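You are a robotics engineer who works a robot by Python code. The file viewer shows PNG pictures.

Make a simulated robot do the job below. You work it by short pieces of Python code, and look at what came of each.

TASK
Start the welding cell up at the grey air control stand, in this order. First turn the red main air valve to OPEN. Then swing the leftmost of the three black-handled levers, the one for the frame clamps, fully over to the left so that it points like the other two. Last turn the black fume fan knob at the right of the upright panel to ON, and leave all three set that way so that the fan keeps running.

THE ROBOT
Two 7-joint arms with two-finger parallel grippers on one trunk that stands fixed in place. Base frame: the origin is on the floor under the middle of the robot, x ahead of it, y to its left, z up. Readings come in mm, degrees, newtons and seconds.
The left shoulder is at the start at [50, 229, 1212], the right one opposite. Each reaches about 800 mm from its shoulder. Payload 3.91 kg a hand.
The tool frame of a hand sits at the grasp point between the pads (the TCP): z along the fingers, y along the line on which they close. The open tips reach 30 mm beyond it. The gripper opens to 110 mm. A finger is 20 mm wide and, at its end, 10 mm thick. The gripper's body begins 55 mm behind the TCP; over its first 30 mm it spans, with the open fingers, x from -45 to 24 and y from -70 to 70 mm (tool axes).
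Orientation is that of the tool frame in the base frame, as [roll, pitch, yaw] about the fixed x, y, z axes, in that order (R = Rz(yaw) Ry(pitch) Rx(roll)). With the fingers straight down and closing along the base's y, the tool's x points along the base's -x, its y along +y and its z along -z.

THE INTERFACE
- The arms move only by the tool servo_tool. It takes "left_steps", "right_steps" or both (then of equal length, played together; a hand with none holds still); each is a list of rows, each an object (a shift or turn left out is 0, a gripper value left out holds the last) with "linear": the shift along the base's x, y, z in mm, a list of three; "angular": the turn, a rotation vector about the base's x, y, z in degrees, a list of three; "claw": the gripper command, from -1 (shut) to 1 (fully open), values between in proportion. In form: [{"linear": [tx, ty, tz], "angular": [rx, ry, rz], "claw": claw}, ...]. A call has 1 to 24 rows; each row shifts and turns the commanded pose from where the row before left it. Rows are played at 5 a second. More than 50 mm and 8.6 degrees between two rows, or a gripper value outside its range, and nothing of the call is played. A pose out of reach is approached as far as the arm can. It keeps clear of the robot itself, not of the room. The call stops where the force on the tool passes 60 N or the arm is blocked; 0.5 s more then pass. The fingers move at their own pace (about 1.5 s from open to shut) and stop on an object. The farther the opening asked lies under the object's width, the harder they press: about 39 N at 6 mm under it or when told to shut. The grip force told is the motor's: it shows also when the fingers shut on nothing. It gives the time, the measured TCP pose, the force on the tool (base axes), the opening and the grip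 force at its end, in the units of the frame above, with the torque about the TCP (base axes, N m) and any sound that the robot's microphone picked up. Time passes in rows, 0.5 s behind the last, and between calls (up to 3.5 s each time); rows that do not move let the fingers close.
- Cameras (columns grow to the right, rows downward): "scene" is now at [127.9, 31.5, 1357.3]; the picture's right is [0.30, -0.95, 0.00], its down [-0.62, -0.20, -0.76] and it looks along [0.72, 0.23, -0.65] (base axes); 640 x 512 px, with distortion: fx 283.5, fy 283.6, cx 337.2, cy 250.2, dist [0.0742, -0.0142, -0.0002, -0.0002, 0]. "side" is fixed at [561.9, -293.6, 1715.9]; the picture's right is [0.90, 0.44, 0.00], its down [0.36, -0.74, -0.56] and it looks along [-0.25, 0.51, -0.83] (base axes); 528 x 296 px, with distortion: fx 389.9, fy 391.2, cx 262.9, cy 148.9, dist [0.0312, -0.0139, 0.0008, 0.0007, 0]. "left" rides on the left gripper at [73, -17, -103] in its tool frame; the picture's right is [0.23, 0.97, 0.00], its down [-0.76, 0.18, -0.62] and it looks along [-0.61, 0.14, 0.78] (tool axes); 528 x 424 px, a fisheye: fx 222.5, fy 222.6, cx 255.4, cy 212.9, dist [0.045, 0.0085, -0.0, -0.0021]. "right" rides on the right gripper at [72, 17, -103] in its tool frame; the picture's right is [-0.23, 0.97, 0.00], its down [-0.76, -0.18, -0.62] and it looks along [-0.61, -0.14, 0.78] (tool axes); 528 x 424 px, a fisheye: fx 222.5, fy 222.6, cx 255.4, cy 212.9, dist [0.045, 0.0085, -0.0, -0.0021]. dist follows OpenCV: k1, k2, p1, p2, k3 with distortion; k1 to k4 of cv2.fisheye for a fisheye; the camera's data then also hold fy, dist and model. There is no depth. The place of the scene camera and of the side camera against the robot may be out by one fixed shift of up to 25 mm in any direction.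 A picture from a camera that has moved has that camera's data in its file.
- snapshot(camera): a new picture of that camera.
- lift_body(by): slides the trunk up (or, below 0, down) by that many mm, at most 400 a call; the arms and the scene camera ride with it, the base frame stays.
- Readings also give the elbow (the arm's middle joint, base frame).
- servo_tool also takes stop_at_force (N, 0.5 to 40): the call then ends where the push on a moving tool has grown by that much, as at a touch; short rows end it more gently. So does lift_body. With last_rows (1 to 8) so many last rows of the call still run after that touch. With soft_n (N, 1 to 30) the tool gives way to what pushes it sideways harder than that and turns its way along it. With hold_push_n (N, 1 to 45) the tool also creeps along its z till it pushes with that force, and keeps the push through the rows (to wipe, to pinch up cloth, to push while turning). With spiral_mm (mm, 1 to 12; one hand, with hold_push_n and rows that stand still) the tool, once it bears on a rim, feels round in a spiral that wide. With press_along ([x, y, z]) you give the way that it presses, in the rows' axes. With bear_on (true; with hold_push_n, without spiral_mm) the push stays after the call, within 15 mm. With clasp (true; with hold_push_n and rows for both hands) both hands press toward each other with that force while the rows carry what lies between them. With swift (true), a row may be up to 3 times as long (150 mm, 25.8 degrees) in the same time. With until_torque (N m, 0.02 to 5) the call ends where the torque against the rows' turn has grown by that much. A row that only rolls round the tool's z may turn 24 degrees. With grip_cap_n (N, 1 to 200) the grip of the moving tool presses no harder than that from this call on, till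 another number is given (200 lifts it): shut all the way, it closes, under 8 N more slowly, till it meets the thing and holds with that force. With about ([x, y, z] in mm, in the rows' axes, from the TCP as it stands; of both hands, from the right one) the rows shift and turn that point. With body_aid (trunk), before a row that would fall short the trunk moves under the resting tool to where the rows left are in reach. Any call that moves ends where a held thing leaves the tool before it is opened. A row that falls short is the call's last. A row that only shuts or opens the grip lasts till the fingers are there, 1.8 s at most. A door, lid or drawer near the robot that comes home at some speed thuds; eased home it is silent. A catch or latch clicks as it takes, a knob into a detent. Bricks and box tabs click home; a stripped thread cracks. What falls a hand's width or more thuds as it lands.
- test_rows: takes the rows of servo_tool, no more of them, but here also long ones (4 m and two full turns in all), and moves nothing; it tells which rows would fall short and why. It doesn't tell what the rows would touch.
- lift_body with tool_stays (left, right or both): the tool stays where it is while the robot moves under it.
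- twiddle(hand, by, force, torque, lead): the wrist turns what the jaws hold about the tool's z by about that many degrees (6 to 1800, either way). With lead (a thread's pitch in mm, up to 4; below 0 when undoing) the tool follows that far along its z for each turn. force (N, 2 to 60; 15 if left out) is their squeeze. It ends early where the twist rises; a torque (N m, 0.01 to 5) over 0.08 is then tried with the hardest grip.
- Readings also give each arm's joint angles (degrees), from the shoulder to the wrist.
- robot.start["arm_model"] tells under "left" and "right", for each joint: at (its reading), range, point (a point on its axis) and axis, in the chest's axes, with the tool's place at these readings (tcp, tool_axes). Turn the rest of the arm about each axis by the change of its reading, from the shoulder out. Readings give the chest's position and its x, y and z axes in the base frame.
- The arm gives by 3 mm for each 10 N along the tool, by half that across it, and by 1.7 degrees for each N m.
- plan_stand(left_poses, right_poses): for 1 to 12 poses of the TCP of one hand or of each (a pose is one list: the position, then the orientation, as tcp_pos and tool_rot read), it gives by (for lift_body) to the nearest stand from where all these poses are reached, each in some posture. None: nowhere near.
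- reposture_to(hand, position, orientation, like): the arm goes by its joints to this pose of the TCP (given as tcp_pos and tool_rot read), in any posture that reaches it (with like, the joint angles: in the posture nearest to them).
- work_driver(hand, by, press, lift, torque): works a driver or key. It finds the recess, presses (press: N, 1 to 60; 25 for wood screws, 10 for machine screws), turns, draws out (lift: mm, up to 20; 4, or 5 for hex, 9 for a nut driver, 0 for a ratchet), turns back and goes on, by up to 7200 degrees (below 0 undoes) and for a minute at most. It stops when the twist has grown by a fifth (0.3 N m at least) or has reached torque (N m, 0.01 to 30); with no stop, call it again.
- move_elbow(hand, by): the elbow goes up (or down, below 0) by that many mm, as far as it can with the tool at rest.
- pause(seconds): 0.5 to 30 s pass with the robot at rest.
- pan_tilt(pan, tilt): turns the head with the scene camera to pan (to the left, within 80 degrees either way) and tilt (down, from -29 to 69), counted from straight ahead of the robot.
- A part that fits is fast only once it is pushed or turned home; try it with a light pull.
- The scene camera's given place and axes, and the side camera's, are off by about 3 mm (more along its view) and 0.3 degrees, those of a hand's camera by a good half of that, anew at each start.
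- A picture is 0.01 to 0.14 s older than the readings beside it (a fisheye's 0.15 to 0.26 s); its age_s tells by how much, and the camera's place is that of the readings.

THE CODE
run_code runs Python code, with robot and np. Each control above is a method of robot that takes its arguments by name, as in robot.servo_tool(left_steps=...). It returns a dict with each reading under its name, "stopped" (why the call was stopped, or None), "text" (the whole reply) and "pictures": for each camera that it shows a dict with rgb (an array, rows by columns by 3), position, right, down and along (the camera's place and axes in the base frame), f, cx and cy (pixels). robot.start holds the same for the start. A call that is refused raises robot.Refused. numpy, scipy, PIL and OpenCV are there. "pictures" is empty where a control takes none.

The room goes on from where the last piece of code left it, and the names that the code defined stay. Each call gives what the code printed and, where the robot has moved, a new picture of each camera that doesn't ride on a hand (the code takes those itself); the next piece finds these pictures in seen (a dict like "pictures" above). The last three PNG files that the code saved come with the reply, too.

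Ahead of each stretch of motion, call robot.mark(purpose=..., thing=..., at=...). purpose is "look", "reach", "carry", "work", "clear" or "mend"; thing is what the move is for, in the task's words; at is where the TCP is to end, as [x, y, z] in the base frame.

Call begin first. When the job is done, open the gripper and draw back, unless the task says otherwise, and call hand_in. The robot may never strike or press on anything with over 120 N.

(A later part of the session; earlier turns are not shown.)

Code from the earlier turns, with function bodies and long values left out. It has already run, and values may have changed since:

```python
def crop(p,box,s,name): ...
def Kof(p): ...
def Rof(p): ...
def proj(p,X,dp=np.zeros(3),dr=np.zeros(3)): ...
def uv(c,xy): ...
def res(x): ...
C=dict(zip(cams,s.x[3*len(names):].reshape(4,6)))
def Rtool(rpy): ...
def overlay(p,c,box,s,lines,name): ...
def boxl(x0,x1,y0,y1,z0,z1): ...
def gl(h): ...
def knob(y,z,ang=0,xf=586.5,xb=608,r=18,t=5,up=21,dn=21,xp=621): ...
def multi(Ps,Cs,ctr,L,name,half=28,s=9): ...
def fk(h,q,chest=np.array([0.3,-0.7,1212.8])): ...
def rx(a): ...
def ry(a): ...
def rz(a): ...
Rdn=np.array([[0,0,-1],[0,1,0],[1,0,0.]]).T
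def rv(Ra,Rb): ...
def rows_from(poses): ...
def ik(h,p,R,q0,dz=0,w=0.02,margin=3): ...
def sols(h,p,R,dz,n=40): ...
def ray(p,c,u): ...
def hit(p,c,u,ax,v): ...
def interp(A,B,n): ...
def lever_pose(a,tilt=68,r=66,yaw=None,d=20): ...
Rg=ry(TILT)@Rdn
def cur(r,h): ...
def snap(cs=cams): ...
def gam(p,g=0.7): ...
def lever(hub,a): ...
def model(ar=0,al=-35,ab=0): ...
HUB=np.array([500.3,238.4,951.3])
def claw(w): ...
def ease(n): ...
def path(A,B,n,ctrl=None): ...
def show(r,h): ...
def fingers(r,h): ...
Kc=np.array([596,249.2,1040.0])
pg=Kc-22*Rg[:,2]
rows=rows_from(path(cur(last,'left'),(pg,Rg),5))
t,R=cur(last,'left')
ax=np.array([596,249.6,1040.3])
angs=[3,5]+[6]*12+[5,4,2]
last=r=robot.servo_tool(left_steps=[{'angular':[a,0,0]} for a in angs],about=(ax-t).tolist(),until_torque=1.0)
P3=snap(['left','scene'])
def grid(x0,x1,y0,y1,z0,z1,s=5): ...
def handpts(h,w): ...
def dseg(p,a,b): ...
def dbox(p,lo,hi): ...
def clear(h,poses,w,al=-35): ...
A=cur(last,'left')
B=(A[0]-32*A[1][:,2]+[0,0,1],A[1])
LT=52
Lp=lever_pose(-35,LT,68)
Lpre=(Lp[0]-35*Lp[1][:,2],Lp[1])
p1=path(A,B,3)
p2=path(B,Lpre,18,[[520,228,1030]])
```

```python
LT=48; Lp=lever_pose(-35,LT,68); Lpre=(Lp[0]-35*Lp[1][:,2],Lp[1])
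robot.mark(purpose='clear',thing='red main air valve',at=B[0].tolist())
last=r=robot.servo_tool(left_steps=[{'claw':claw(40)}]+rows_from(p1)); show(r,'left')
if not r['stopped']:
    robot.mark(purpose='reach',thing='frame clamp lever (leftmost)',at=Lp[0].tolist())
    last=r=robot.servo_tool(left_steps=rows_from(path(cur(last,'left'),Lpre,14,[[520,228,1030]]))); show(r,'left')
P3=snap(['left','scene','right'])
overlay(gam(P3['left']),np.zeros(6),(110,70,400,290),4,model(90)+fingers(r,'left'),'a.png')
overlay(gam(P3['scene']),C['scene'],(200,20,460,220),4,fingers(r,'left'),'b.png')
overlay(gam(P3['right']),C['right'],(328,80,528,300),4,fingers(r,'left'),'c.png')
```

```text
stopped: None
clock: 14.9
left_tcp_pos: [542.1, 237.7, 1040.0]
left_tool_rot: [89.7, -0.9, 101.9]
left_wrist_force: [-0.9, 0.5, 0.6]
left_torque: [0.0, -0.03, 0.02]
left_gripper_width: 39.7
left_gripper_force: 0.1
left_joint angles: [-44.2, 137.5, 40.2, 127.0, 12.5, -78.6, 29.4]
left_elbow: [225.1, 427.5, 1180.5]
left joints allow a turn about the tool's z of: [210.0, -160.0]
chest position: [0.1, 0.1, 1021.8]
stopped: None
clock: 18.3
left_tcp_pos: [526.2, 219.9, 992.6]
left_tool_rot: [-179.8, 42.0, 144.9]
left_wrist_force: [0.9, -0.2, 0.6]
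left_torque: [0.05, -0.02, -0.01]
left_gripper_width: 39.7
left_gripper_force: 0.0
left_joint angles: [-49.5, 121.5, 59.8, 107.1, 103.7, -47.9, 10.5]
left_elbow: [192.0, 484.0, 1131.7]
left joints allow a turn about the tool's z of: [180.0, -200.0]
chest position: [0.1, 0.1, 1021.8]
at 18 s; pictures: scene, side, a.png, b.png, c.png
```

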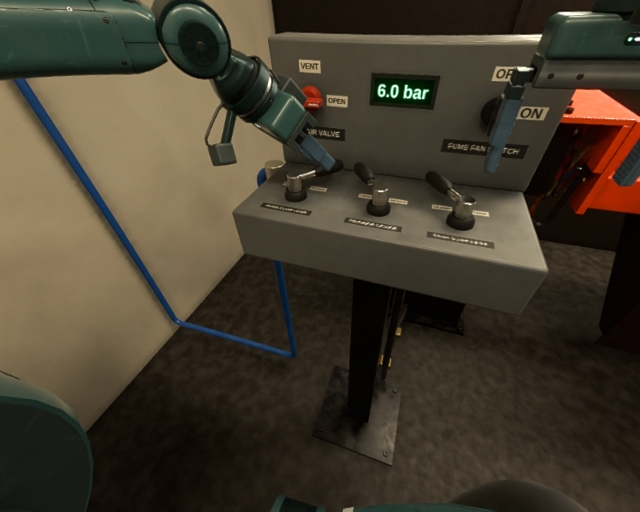

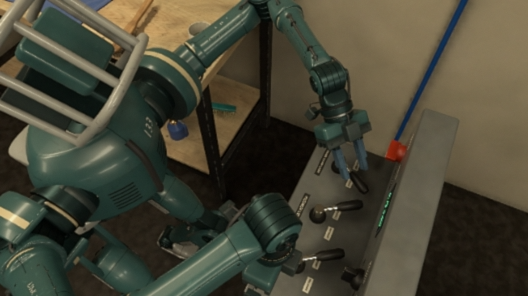

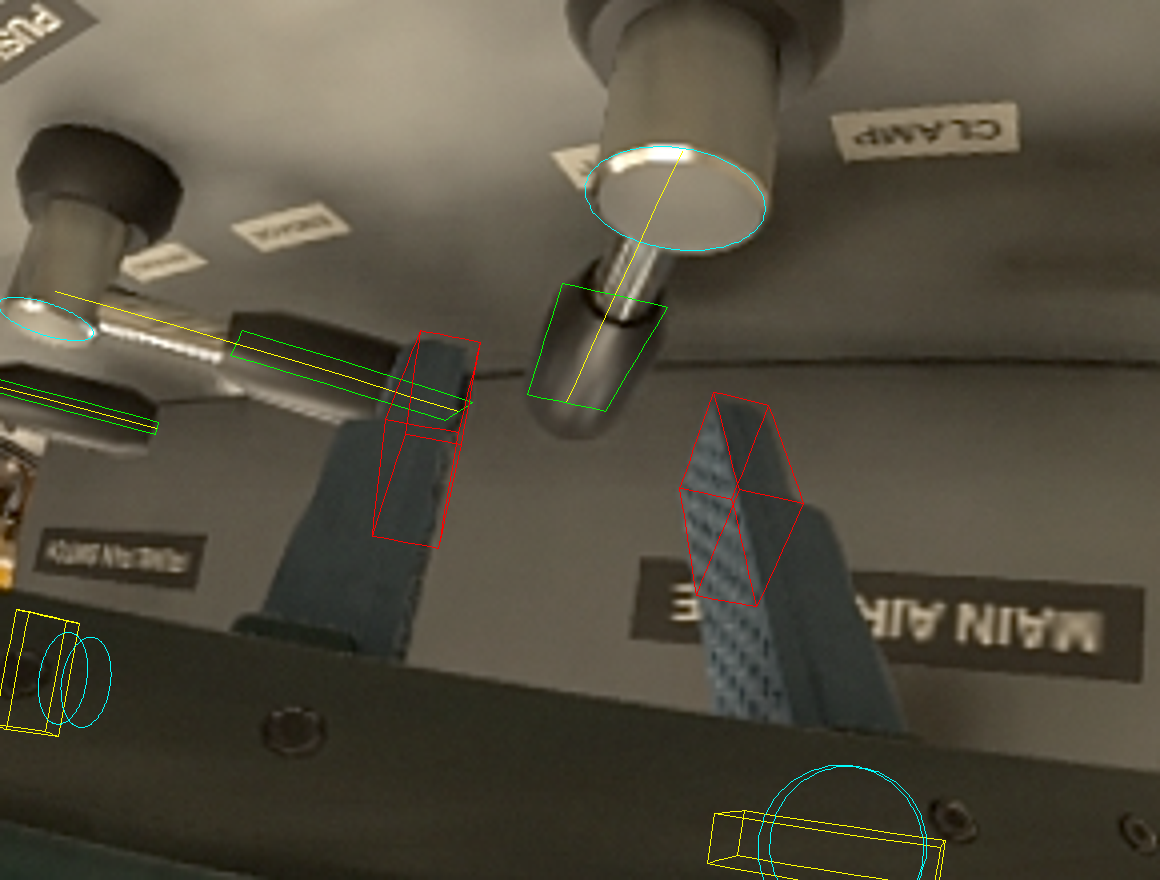

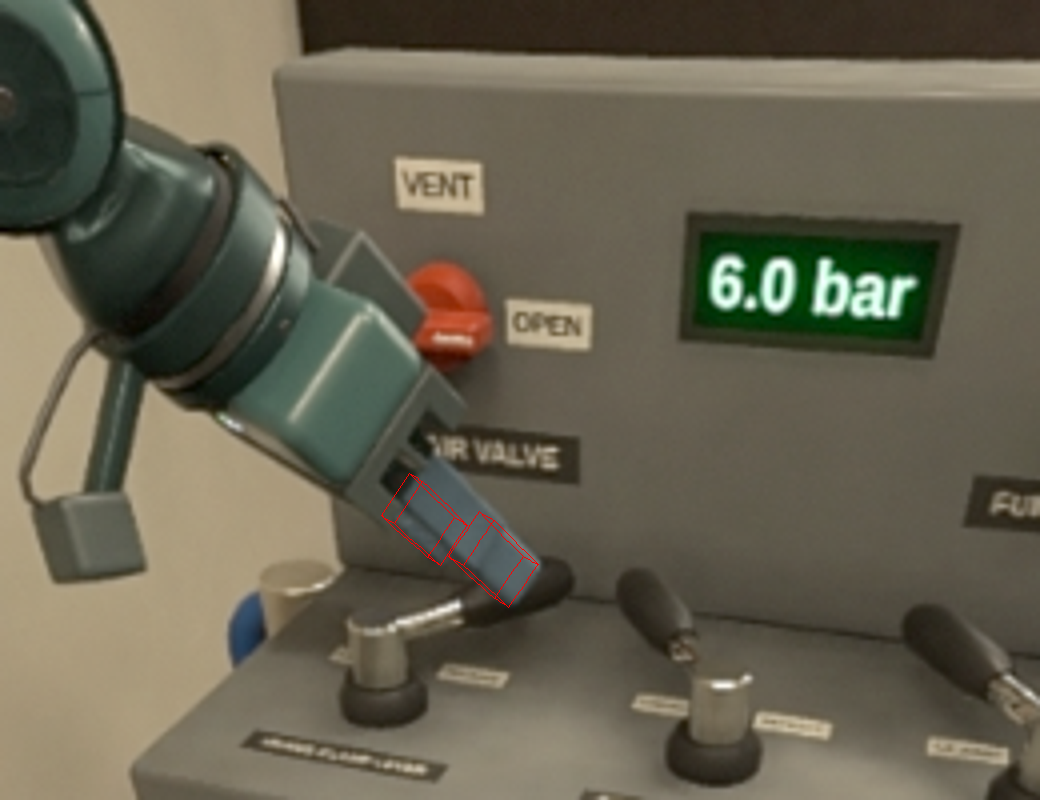

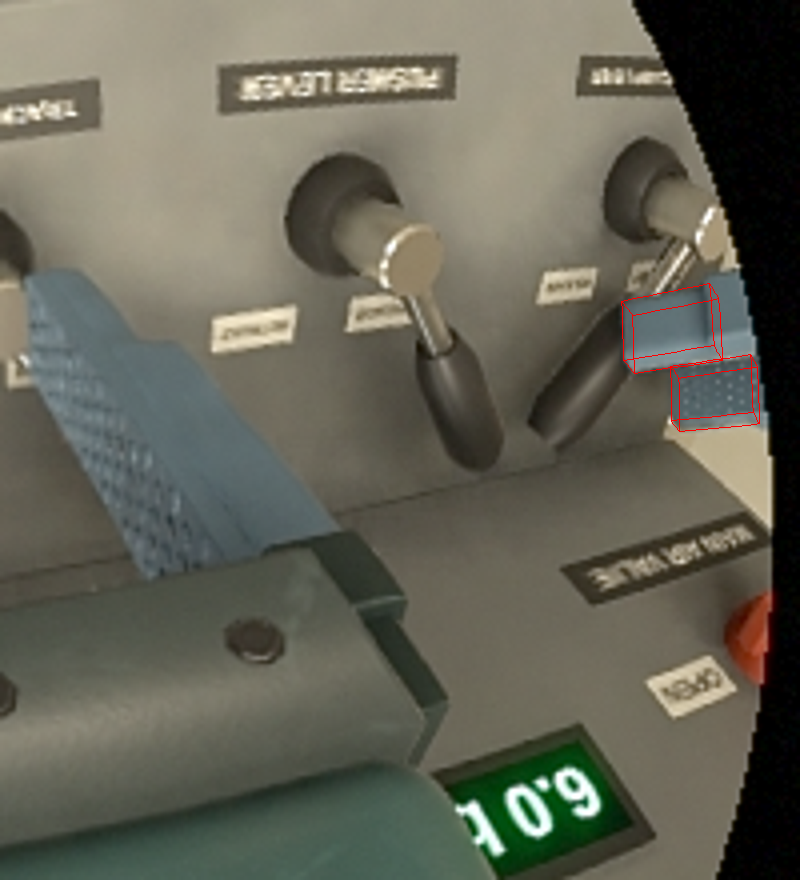

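```python
HUB=np.array([500.5,238.7,951.3]); Lp=lever_pose(-34.6,LT,69)
last=r=robot.servo_tool(left_steps=rows_from(path(cur(last,'left'),Lp,5)),stop_at_force=8); show(r,'left')
if not r['stopped']:
    last=r=robot.servo_tool(left_steps=[{'claw':-1}],grip_cap_n=25); show(r,'left')
print(Lp[0])
t,R=cur(last,'left')
print(robot.test_rows(left_steps=rows_from([(HUB+rz(a)@(t-HUB),rz(a)@R) for a in range(0,76,5)]))['text'])
P3=snap(['left'])
overlay(gam(P3['left']),np.zeros(6),(110,70,400,290),4,model(90)+fingers(r,'left'),'a.png')
```

```text
stopped: None
clock: 20.1
left_tcp_pos: [546.9, 207.6, 965.1]
left_tool_rot: [-179.9, 42.1, 145.3]
left_wrist_force: [-0.3, 0.1, 0.1]
left_torque: [0.0, 0.0, 0.01]
left_gripper_width: 39.7
left_gripper_force: 0.1
left_joint angles: [-51.3, 126.3, 55.5, 104.6, 102.6, -41.7, 12.1]
left_elbow: [210.5, 468.3, 1138.2]
left joints allow a turn about the tool's z of: [180.0, -190.0]
chest position: [0.6, -0.6, 1021.3]
stopped: None
clock: 21.3
left_tcp_pos: [547.3, 207.8, 966.6]
left_tool_rot: [179.8, 42.1, 145.2]
left_wrist_force: [1.7, 3.4, 0.0]
left_mean force: [0.43, 0.91, 0.13]
left_torque: [0.03, 0.01, -0.06]
left_gripper_width: 22.8
left_gripper_force: 22.1
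left_joint angles: [-51.3, 126.3, 55.5, 104.5, 102.6, -41.7, 12.0]
left_elbow: [210.5, 468.3, 1138.2]
left joints allow a turn about the tool's z of: [180.0, -190.0]
chest position: [0.6, -0.4, 1021.3]
[546.3 207.1 966.2]
every row is in reach
at 21 s; pictures: scene, side, a.png
```

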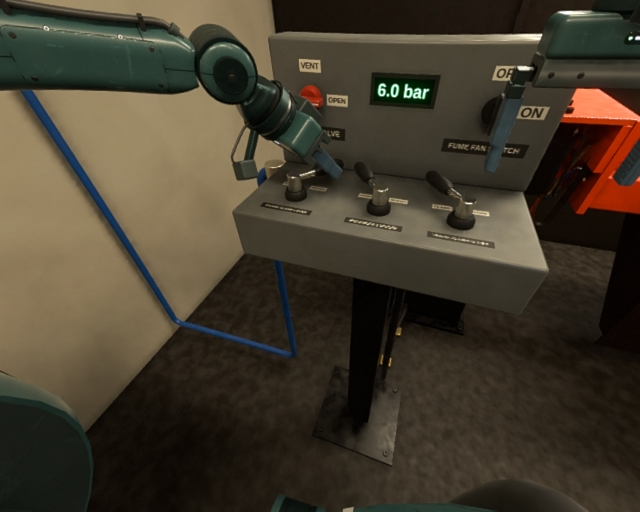

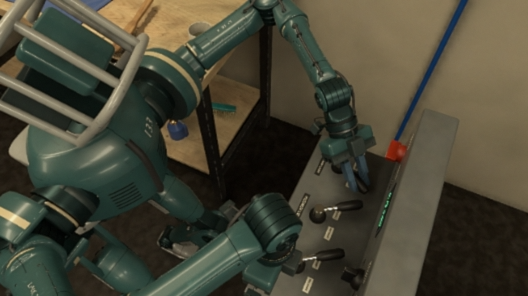

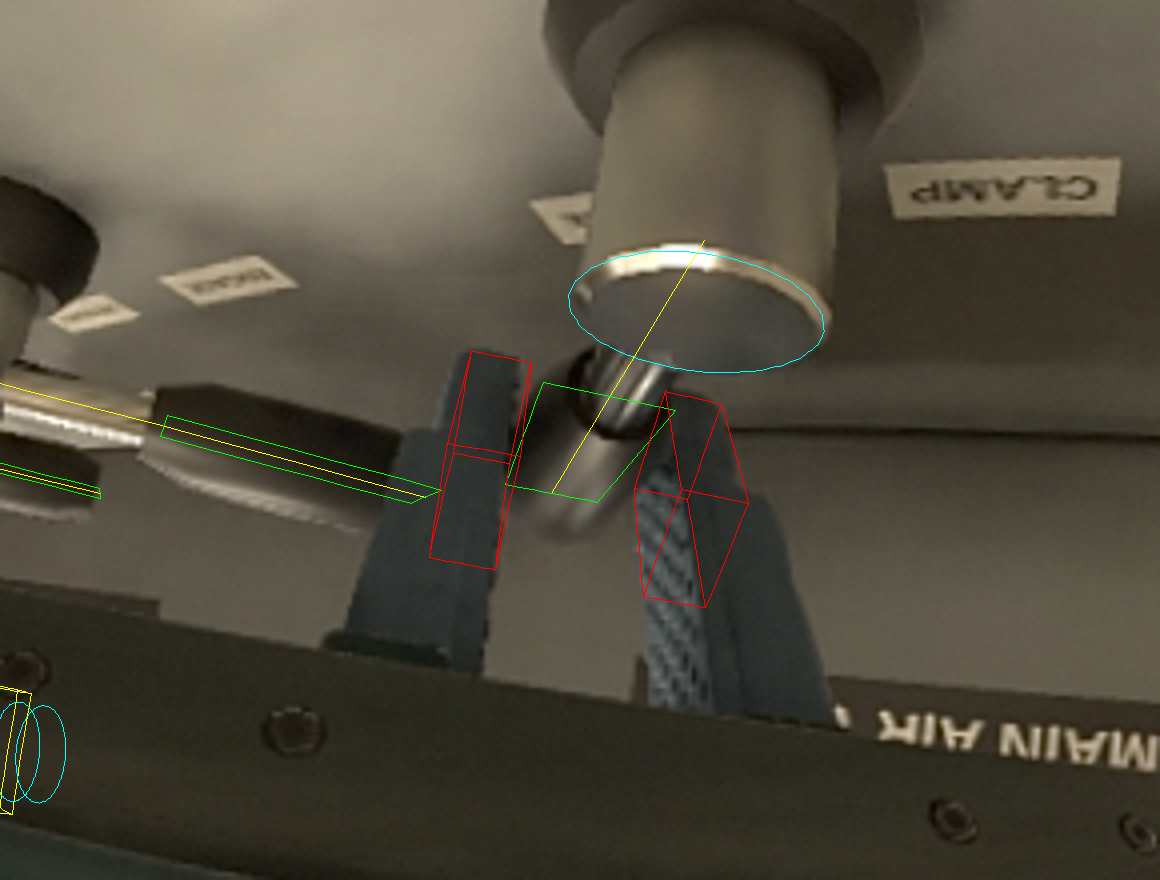

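```python
HUB=np.array([500.8,239.0,951.3])
t,R=cur(last,'left')
robot.mark(purpose='work',thing='frame clamp lever (leftmost)',at=(HUB+rz(70)@(t-HUB)).tolist())
angs=[2,4]+[5]*12+[3,1.5]
last=r=robot.servo_tool(left_steps=[{'angular':[0,0,a]} for a in angs],about=(HUB-t).tolist(),stop_at_force=25); show(r,'left')
print('turned',rv(R,cur(r,'left')[1]))
P3=snap(['left','side','right'])
overlay(gam(P3['left']),np.zeros(6),(110,70,400,290),4,model(90,35)+fingers(r,'left'),'a.png')
overlay(gam(P3['side']),C['side'],(270,100,470,296),5,model(90,35),'b.png')
overlay(gam(P3['right']),C['right'],(328,80,528,300),4,model(90,35),'c.png')
```

```text
stopped: None
clock: 25.0
left_tcp_pos: [547.4, 273.0, 966.1]
left_tool_rot: [-179.9, 42.1, -144.8]
left_wrist_force: [6.6, -0.4, -0.3]
left_torque: [0.05, -0.15, -0.5]
left_gripper_width: 22.8
left_gripper_force: 22.5
left_joint angles: [-46.5, 141.9, 48.5, 105.1, 76.1, -73.9, 98.3]
left_elbow: [243.4, 409.6, 1186.7]
left joints allow a turn about the tool's z of: [270.0, -80.0]
chest position: [1.1, -0.5, 1021.5]
heard: click
turned [-0.2 -0.  69.8]
at 25 s; pictures: scene, side, a.png, b.png, c.png
```

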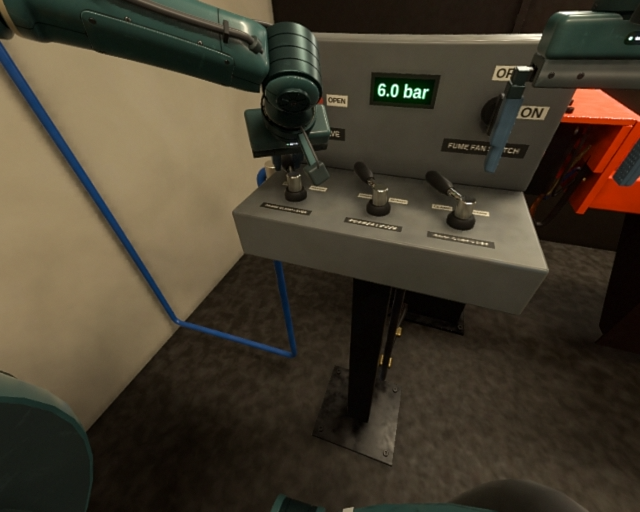

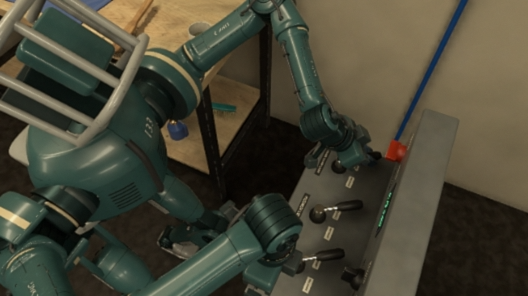

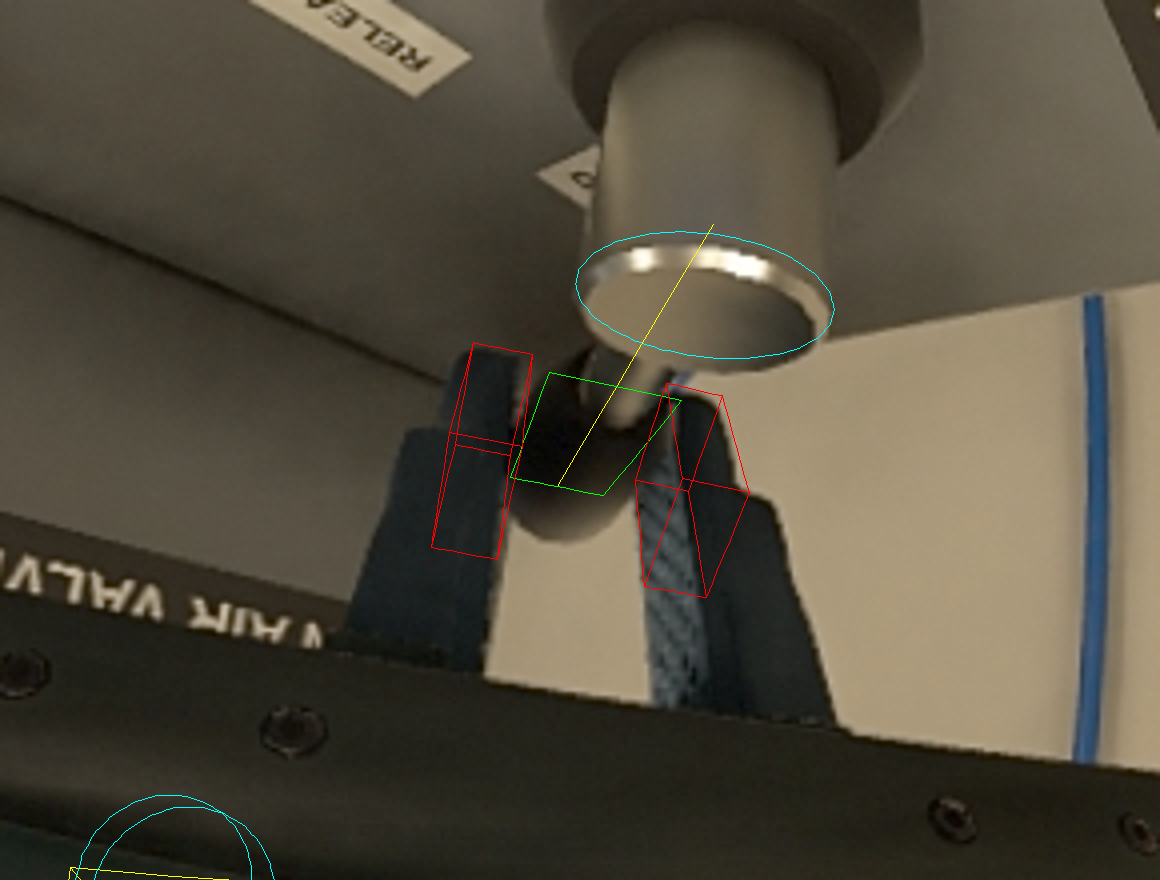

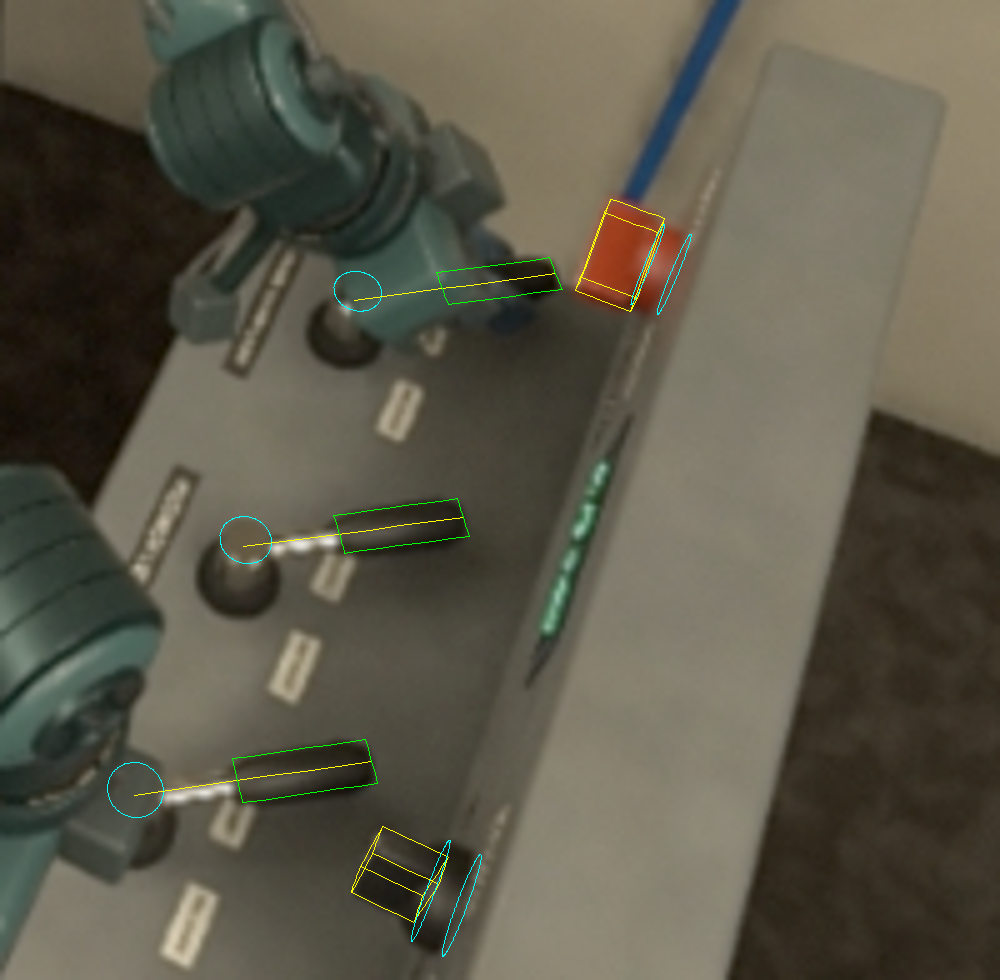

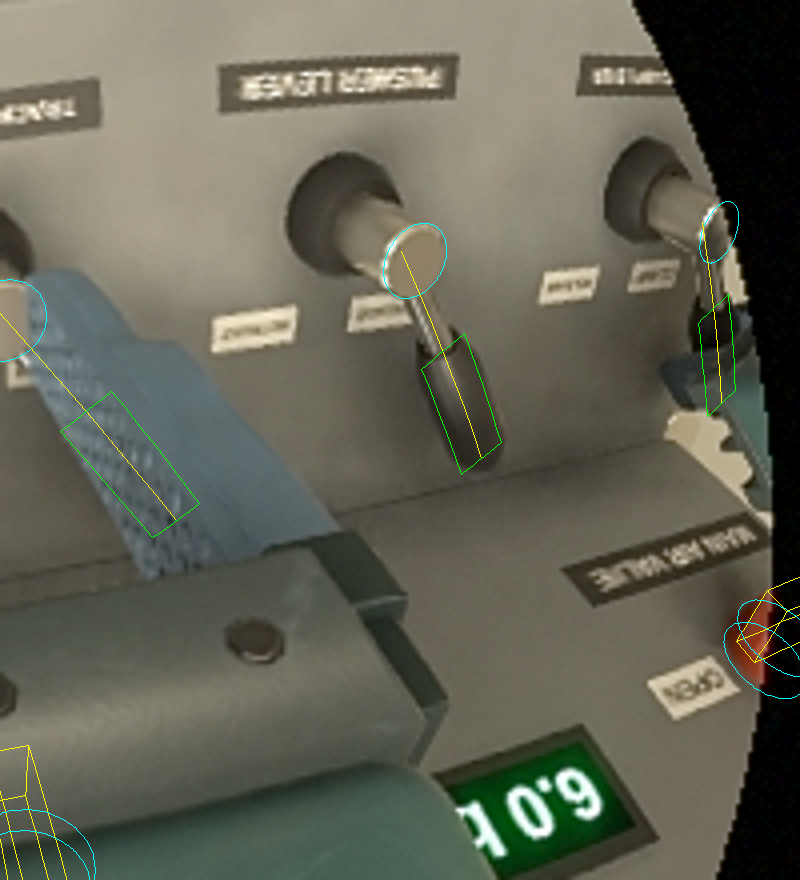

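```python
A=cur(last,'left'); E=(np.array([470,325,1055.]),rz(5)@ry(48)@Rdn)
pp=path(A,E,10,[A[0]+[-22,-15,70]])
clear('left',pp[:4],48,35); clear('left',pp[4:],110,35)
rows=[{'claw':claw(48)}]+rows_from(pp)
for x in rows[5:]: x['claw']=1
tr=robot.test_rows(left_steps=rows)['text']; print(tr)
if 'every row' in tr:
    robot.mark(purpose='clear',thing='frame clamp lever (leftmost)',at=E[0].tolist())
    last=r=robot.servo_tool(left_steps=rows); show(r,'left')
Rb=ry(8)@Rdn; Kb=np.array([596,-36.6,1040.0]); pb=Kb-22*Rb[:,2]
pr=path(cur(last,'right'),(pb-32*Rb[:,2],Rb),14,[[505,-45,1058]])
clear('right',pr,60,35); clear('right',[(Kb+rx(a)@(pb-Kb),rx(a)@Rb) for a in range(0,96,5)],34,35)
print(max(np.linalg.norm(x['angular']) for x in rows_from(pr)))
print(robot.test_rows(right_steps=rows_from(pr+[(Kb+rx(a)@(pb-Kb),rx(a)@Rb) for a in (0,15,30,45,60,75,85,95)]))['text'])
P3=snap(['side','scene'])
overlay(gam(P3['side']),C['side'],(270,100,470,296),5,model(90,35),'b.png')
```

```text
fing {'l1': 12, 'l2': 73, 'l3': 184, 'desk': 18, 'panel': 31, 'red': 30, 'blk': 235}
body {'l1': 29, 'l2': 57, 'l3': 159, 'desk': 72, 'panel': 54, 'red': 24, 'blk': 201}
cam {'l1': 62, 'l2': 77, 'l3': 171, 'desk': 60, 'panel': 153, 'red': 127, 'blk': 223}
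fing {'l1': 42, 'l2': 65, 'l3': 175, 'desk': 65, 'panel': 43, 'red': 20, 'blk': 217}
body {'l1': 77, 'l2': 107, 'l3': 191, 'desk': 118, 'panel': 88, 'red': 56, 'blk': 227}
cam {'l1': 104, 'l2': 134, 'l3': 223, 'desk': 107, 'panel': 191, 'red': 159, 'blk': 263}
every row is in reach
stopped: None
clock: 28.4
left_tcp_pos: [465.8, 322.7, 1053.0]
left_tool_rot: [-180.0, 42.0, -174.4]
left_wrist_force: [-0.1, 0.5, -0.3]
left_torque: [0.02, -0.04, -0.03]
left_gripper_width: 110.1
left_gripper_force: 0.1
left_joint angles: [-25.8, 113.1, 50.5, 118.2, 86.3, -72.3, 53.6]
left_elbow: [121.4, 506.3, 1139.8]
left joints allow a turn about the tool's z of: [220.0, -110.0]
chest position: [0.4, -0.4, 1021.5]
fing {'l1': 237, 'l2': 117, 'l3': 58, 'desk': 97, 'panel': 46, 'red': 222, 'blk': 14}
body {'l1': 220, 'l2': 100, 'l3': 71, 'desk': 107, 'panel': 101, 'red': 224, 'blk': 80}
cam {'l1': 243, 'l2': 113, 'l3': 56, 'desk': 46, 'panel': 181, 'red': 276, 'blk': 151}
fing {'l1': 249, 'l2': 127, 'l3': 50, 'desk': 87, 'panel': 15, 'red': 230, 'blk': 0}
body {'l1': 218, 'l2': 97, 'l3': 18, 'desk': 58, 'panel': 97, 'red': 212, 'blk': 63}
cam {'l1': 201, 'l2': 83, 'l3': 26, 'desk': 37, 'panel': 149, 'red': 225, 'blk': 121}
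6.435003950793831
every row is in reach
at 28 s; pictures: scene, side, b.png
```

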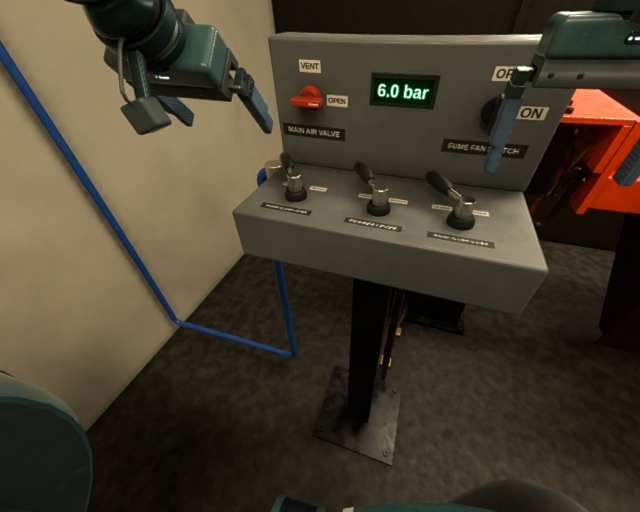

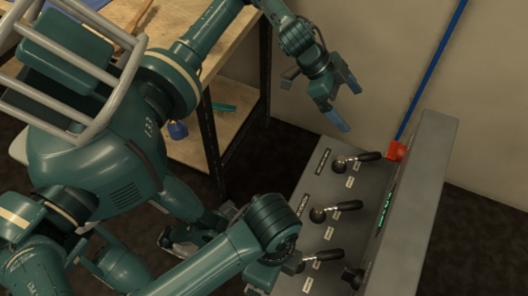

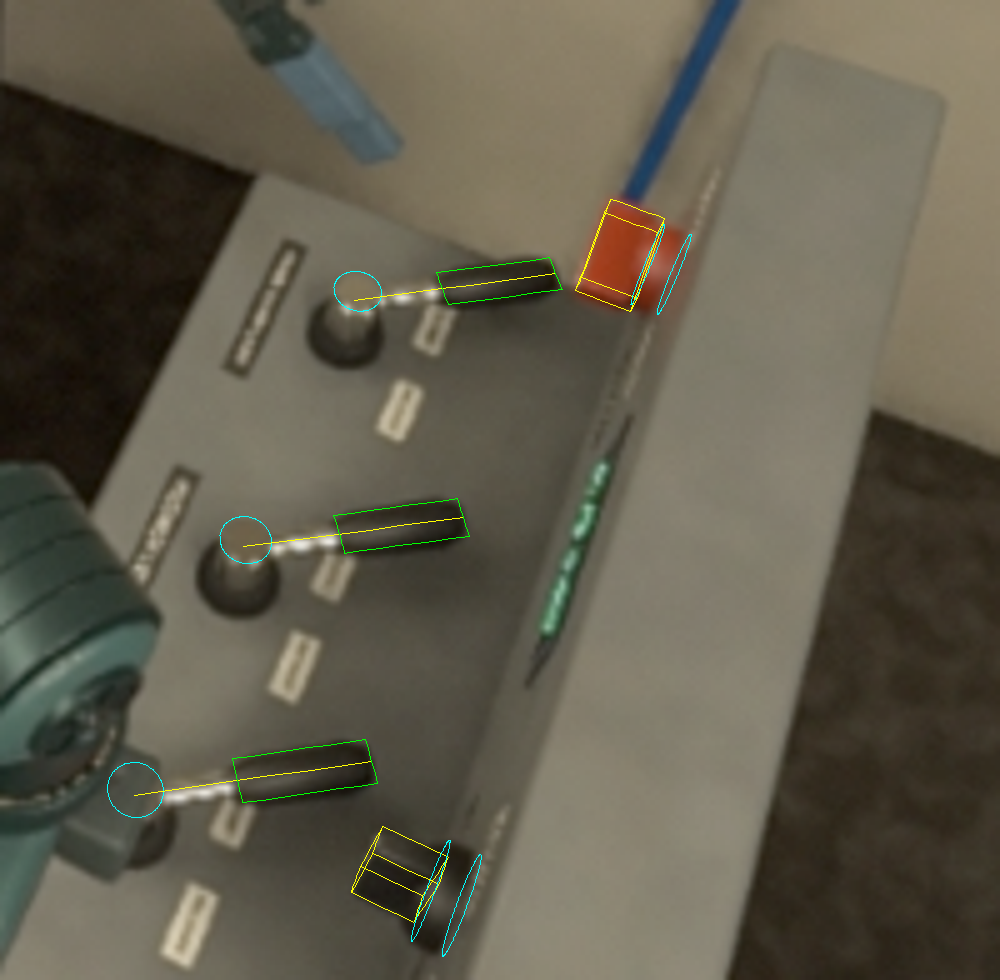

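```python
Rb=ry(5)@Rdn; pb=Kb-22*Rb[:,2]
clear('right',[(Kb+rx(a)@(pb-Kb),rx(a)@Rb) for a in range(0,96,5)],34,35)
rows=rows_from(path(cur(last,'right'),(pb-32*Rb[:,2],Rb),14,[[505,-45,1055]]))
for x in rows: x['claw']=claw(34)
robot.mark(purpose='reach',thing='black fume fan knob',at=pb.tolist())
last=r=robot.servo_tool(right_steps=rows); show(r,'right')
print(robot.test_rows(right_steps=rows_from([cur(r,'right')]+[(Kb+rx(a)@(pb-Kb),rx(a)@Rb) for a in range(0,97,6)]))['text'])
P3=snap(['right','scene'])
overlay(gam(P3['right']),np.zeros(6),(130,90,390,290),5,model(90,35)+fingers(r,'right'),'a.png')
overlay(gam(P3['scene']),C['scene'],(340,20,640,300),3,fingers(r,'right'),'b.png')
```

```text
fing {'l1': 248, 'l2': 124, 'l3': 49, 'desk': 88, 'panel': 15, 'red': 230, 'blk': 0}
body {'l1': 217, 'l2': 93, 'l3': 17, 'desk': 58, 'panel': 99, 'red': 212, 'blk': 65}
cam {'l1': 193, 'l2': 75, 'l3': 20, 'desk': 29, 'panel': 146, 'red': 218, 'blk': 119}
stopped: None
clock: 31.6
right_tcp_pos: [543.6, -36.9, 1045.2]
right_tool_rot: [177.8, 84.7, 177.5]
right_wrist_force: [-0.9, 0.1, 0.4]
right_torque: [0.01, 0.02, 0.01]
right_gripper_width: 33.6
right_gripper_force: 0.0
right_joint angles: [121.4, 19.1, -114.1, 114.9, -153.7, 83.3, -67.7]
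right_elbow: [311.5, -313.6, 1167.7]
right joints allow a turn about the tool's z of: [250.0, -140.0]
chest position: [-0.6, 0.5, 1020.7]
every row is in reach
at 32 s; pictures: scene, side, a.png, b.png
```

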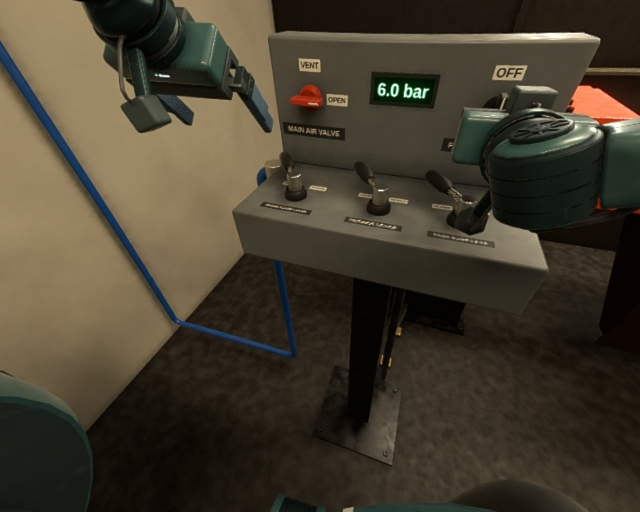

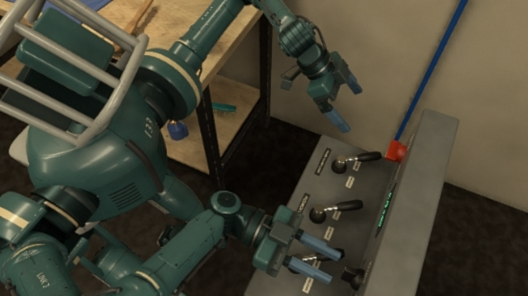

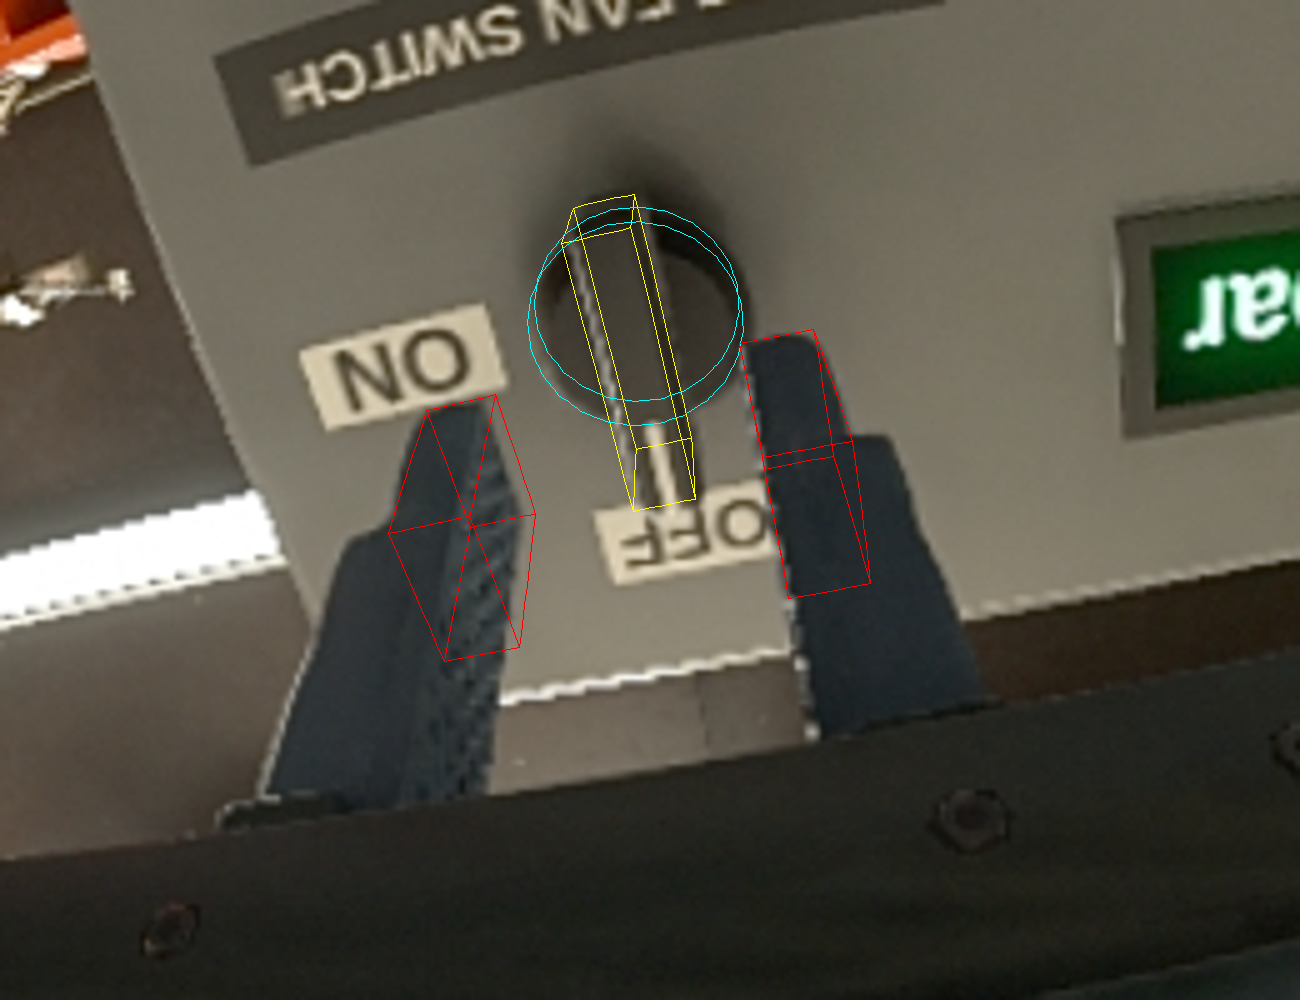

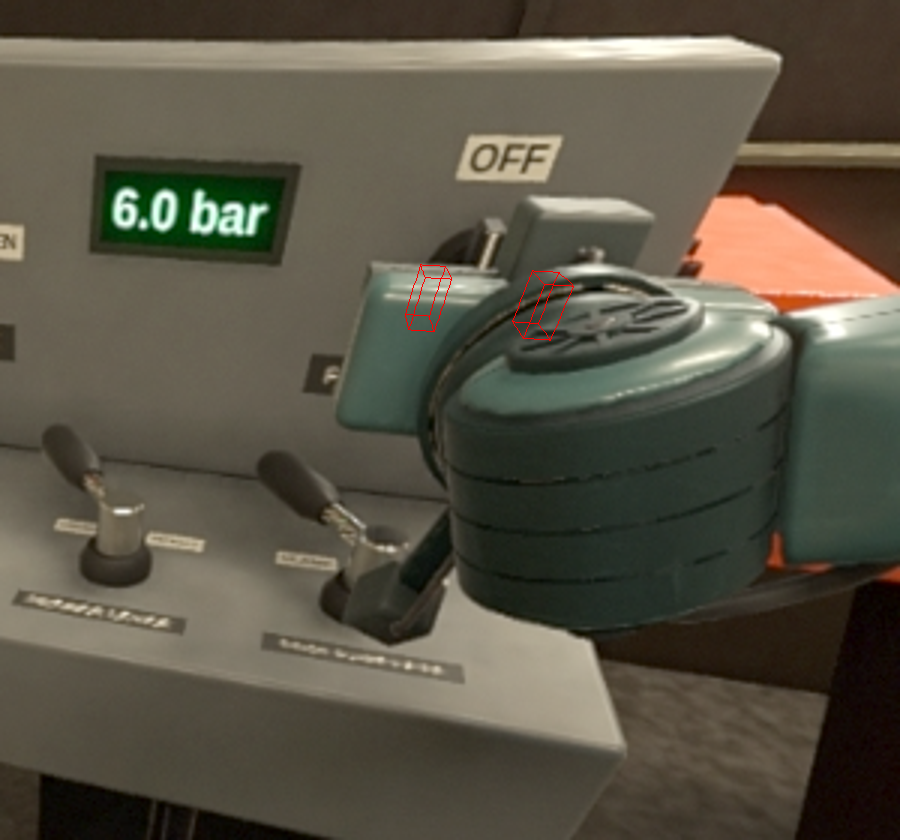

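```python
Kb=np.array([596,-36.2,1039.8]); pb=Kb-22*Rb[:,2]
last=r=robot.servo_tool(right_steps=rows_from(path(cur(last,'right'),(pb,Rb),5)),stop_at_force=8); show(r,'right')
if not r['stopped']:
    last=r=robot.servo_tool(right_steps=[{'claw':-1}],grip_cap_n=25); show(r,'right')
t,R=cur(last,'right'); print(pb,t+22*R[:,2],rv(Rb,R))
print(robot.test_rows(right_steps=rows_from([(Kb+rx(a)@(t-Kb),rx(a)@R) for a in range(0,97,6)]))['text'])
P3=snap(['right'])
overlay(gam(P3['right']),np.zeros(6),(130,90,390,290),4,model(90,35)+fingers(r,'right'),'a.png')
```

```text
stopped: None
clock: 33.3
right_tcp_pos: [572.3, -38.5, 1040.7]
right_tool_rot: [-177.3, 85.1, -177.1]
right_wrist_force: [-0.5, -0.1, 0.1]
right_torque: [-0.02, -0.04, -0.01]
right_gripper_width: 33.6
right_gripper_force: 0.1
right_joint angles: [119.6, 18.7, -115.5, 109.2, -156.1, 78.5, -68.9]
right_elbow: [314.3, -310.6, 1162.0]
right joints allow a turn about the tool's z of: [250.0, -130.0]
chest position: [-0.6, 0.3, 1020.7]
stopped: None
clock: 35.0
right_tcp_pos: [572.8, -33.7, 1040.6]
right_tool_rot: [-179.7, 85.1, -179.5]
right_wrist_force: [-1.4, 4.0, 0.5]
right_mean force: [-0.16, 2.47, -0.08]
right_torque: [0.05, -0.01, -0.1]
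right_gripper_width: 10.7
right_gripper_force: 23.4
right_joint angles: [119.5, 18.5, -115.3, 109.0, -156.0, 78.4, -68.8]
right_elbow: [314.6, -310.8, 1160.6]
right joints allow a turn about the tool's z of: [250.0, -130.0]
chest position: [-0.5, 0.8, 1020.6]
[ 574.1  -36.2 1041.7] [ 594.7  -33.6 1038.7] [-0.  -0.1  0.2]
every row is in reach
at 35 s; pictures: scene, side, a.png
```

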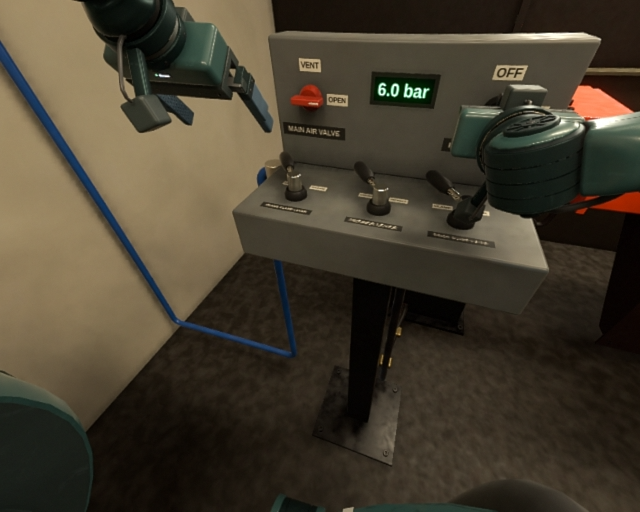

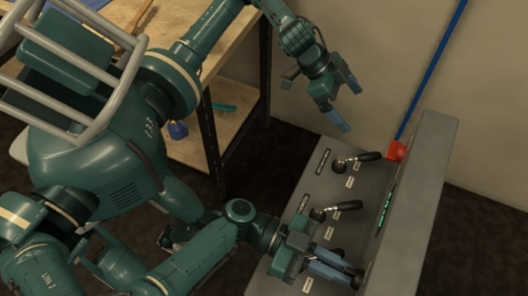

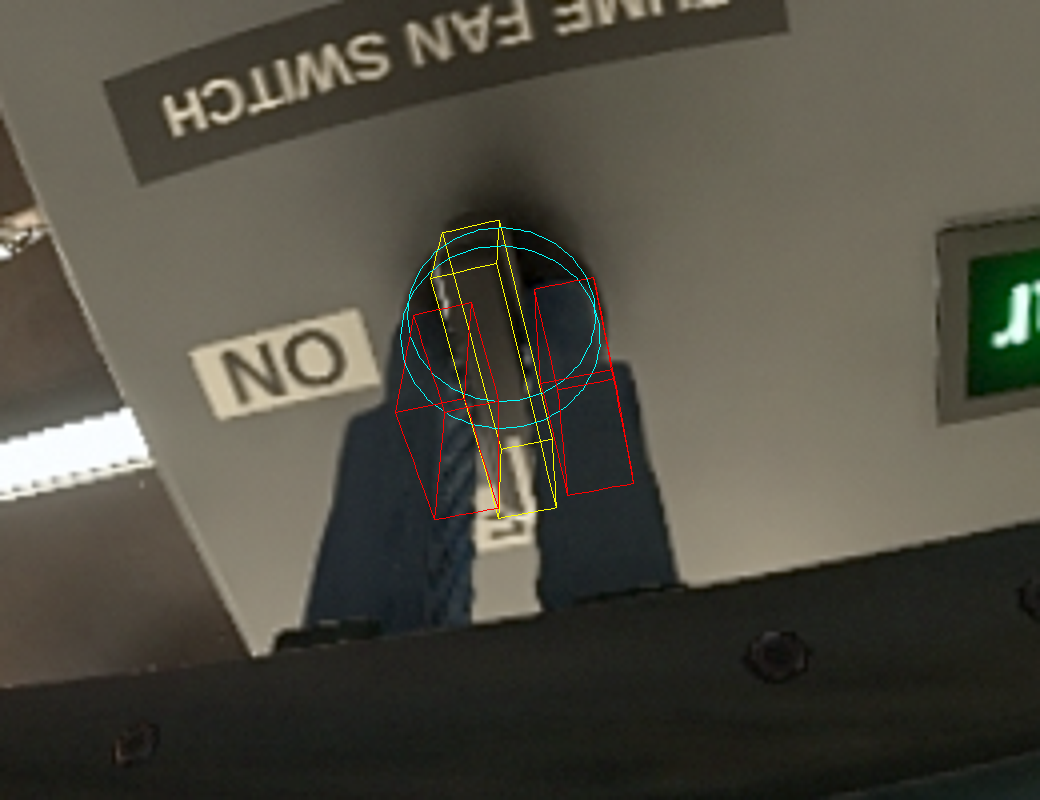

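```python
robot.mark(purpose='work',thing='black fume fan knob',at=(Kb+rx(90)@(pb-Kb)).tolist())
angs=[3,5]+[6]*12+[5,4,2]
last=r=robot.servo_tool(right_steps=[{'angular':[a,0,0]} for a in angs],about=[22,0,-1.6],until_torque=1.0); show(r,'right')
print('turned',rv(R,cur(r,'right')[1]))
P3=snap(['right','scene'])
overlay(gam(P3['right']),np.zeros(6),(110,70,400,290),4,model(90,35,90),'a.png')
overlay(gam(P3['scene']),C['scene'],(340,20,640,300),3,[],'b.png')
```

```text
stopped: None
clock: 38.7
right_tcp_pos: [573.5, -35.4, 1040.6]
right_tool_rot: [90.0, -0.1, 95.1]
right_wrist_force: [-0.6, 2.9, 0.3]
right_torque: [-0.19, -0.03, 0.22]
right_gripper_width: 10.7
right_gripper_force: 23.2
right_joint angles: [122.9, 18.3, -122.6, 111.3, -163.9, 74.5, 29.6]
right_elbow: [305.8, -309.6, 1173.0]
right joints allow a turn about the tool's z of: [140.0, -230.0]
chest position: [-0.3, 1.6, 1022.0]
heard: click
turned [90.1  0.3 -0. ]
at 39 s; pictures: scene, side, a.png, b.png
```

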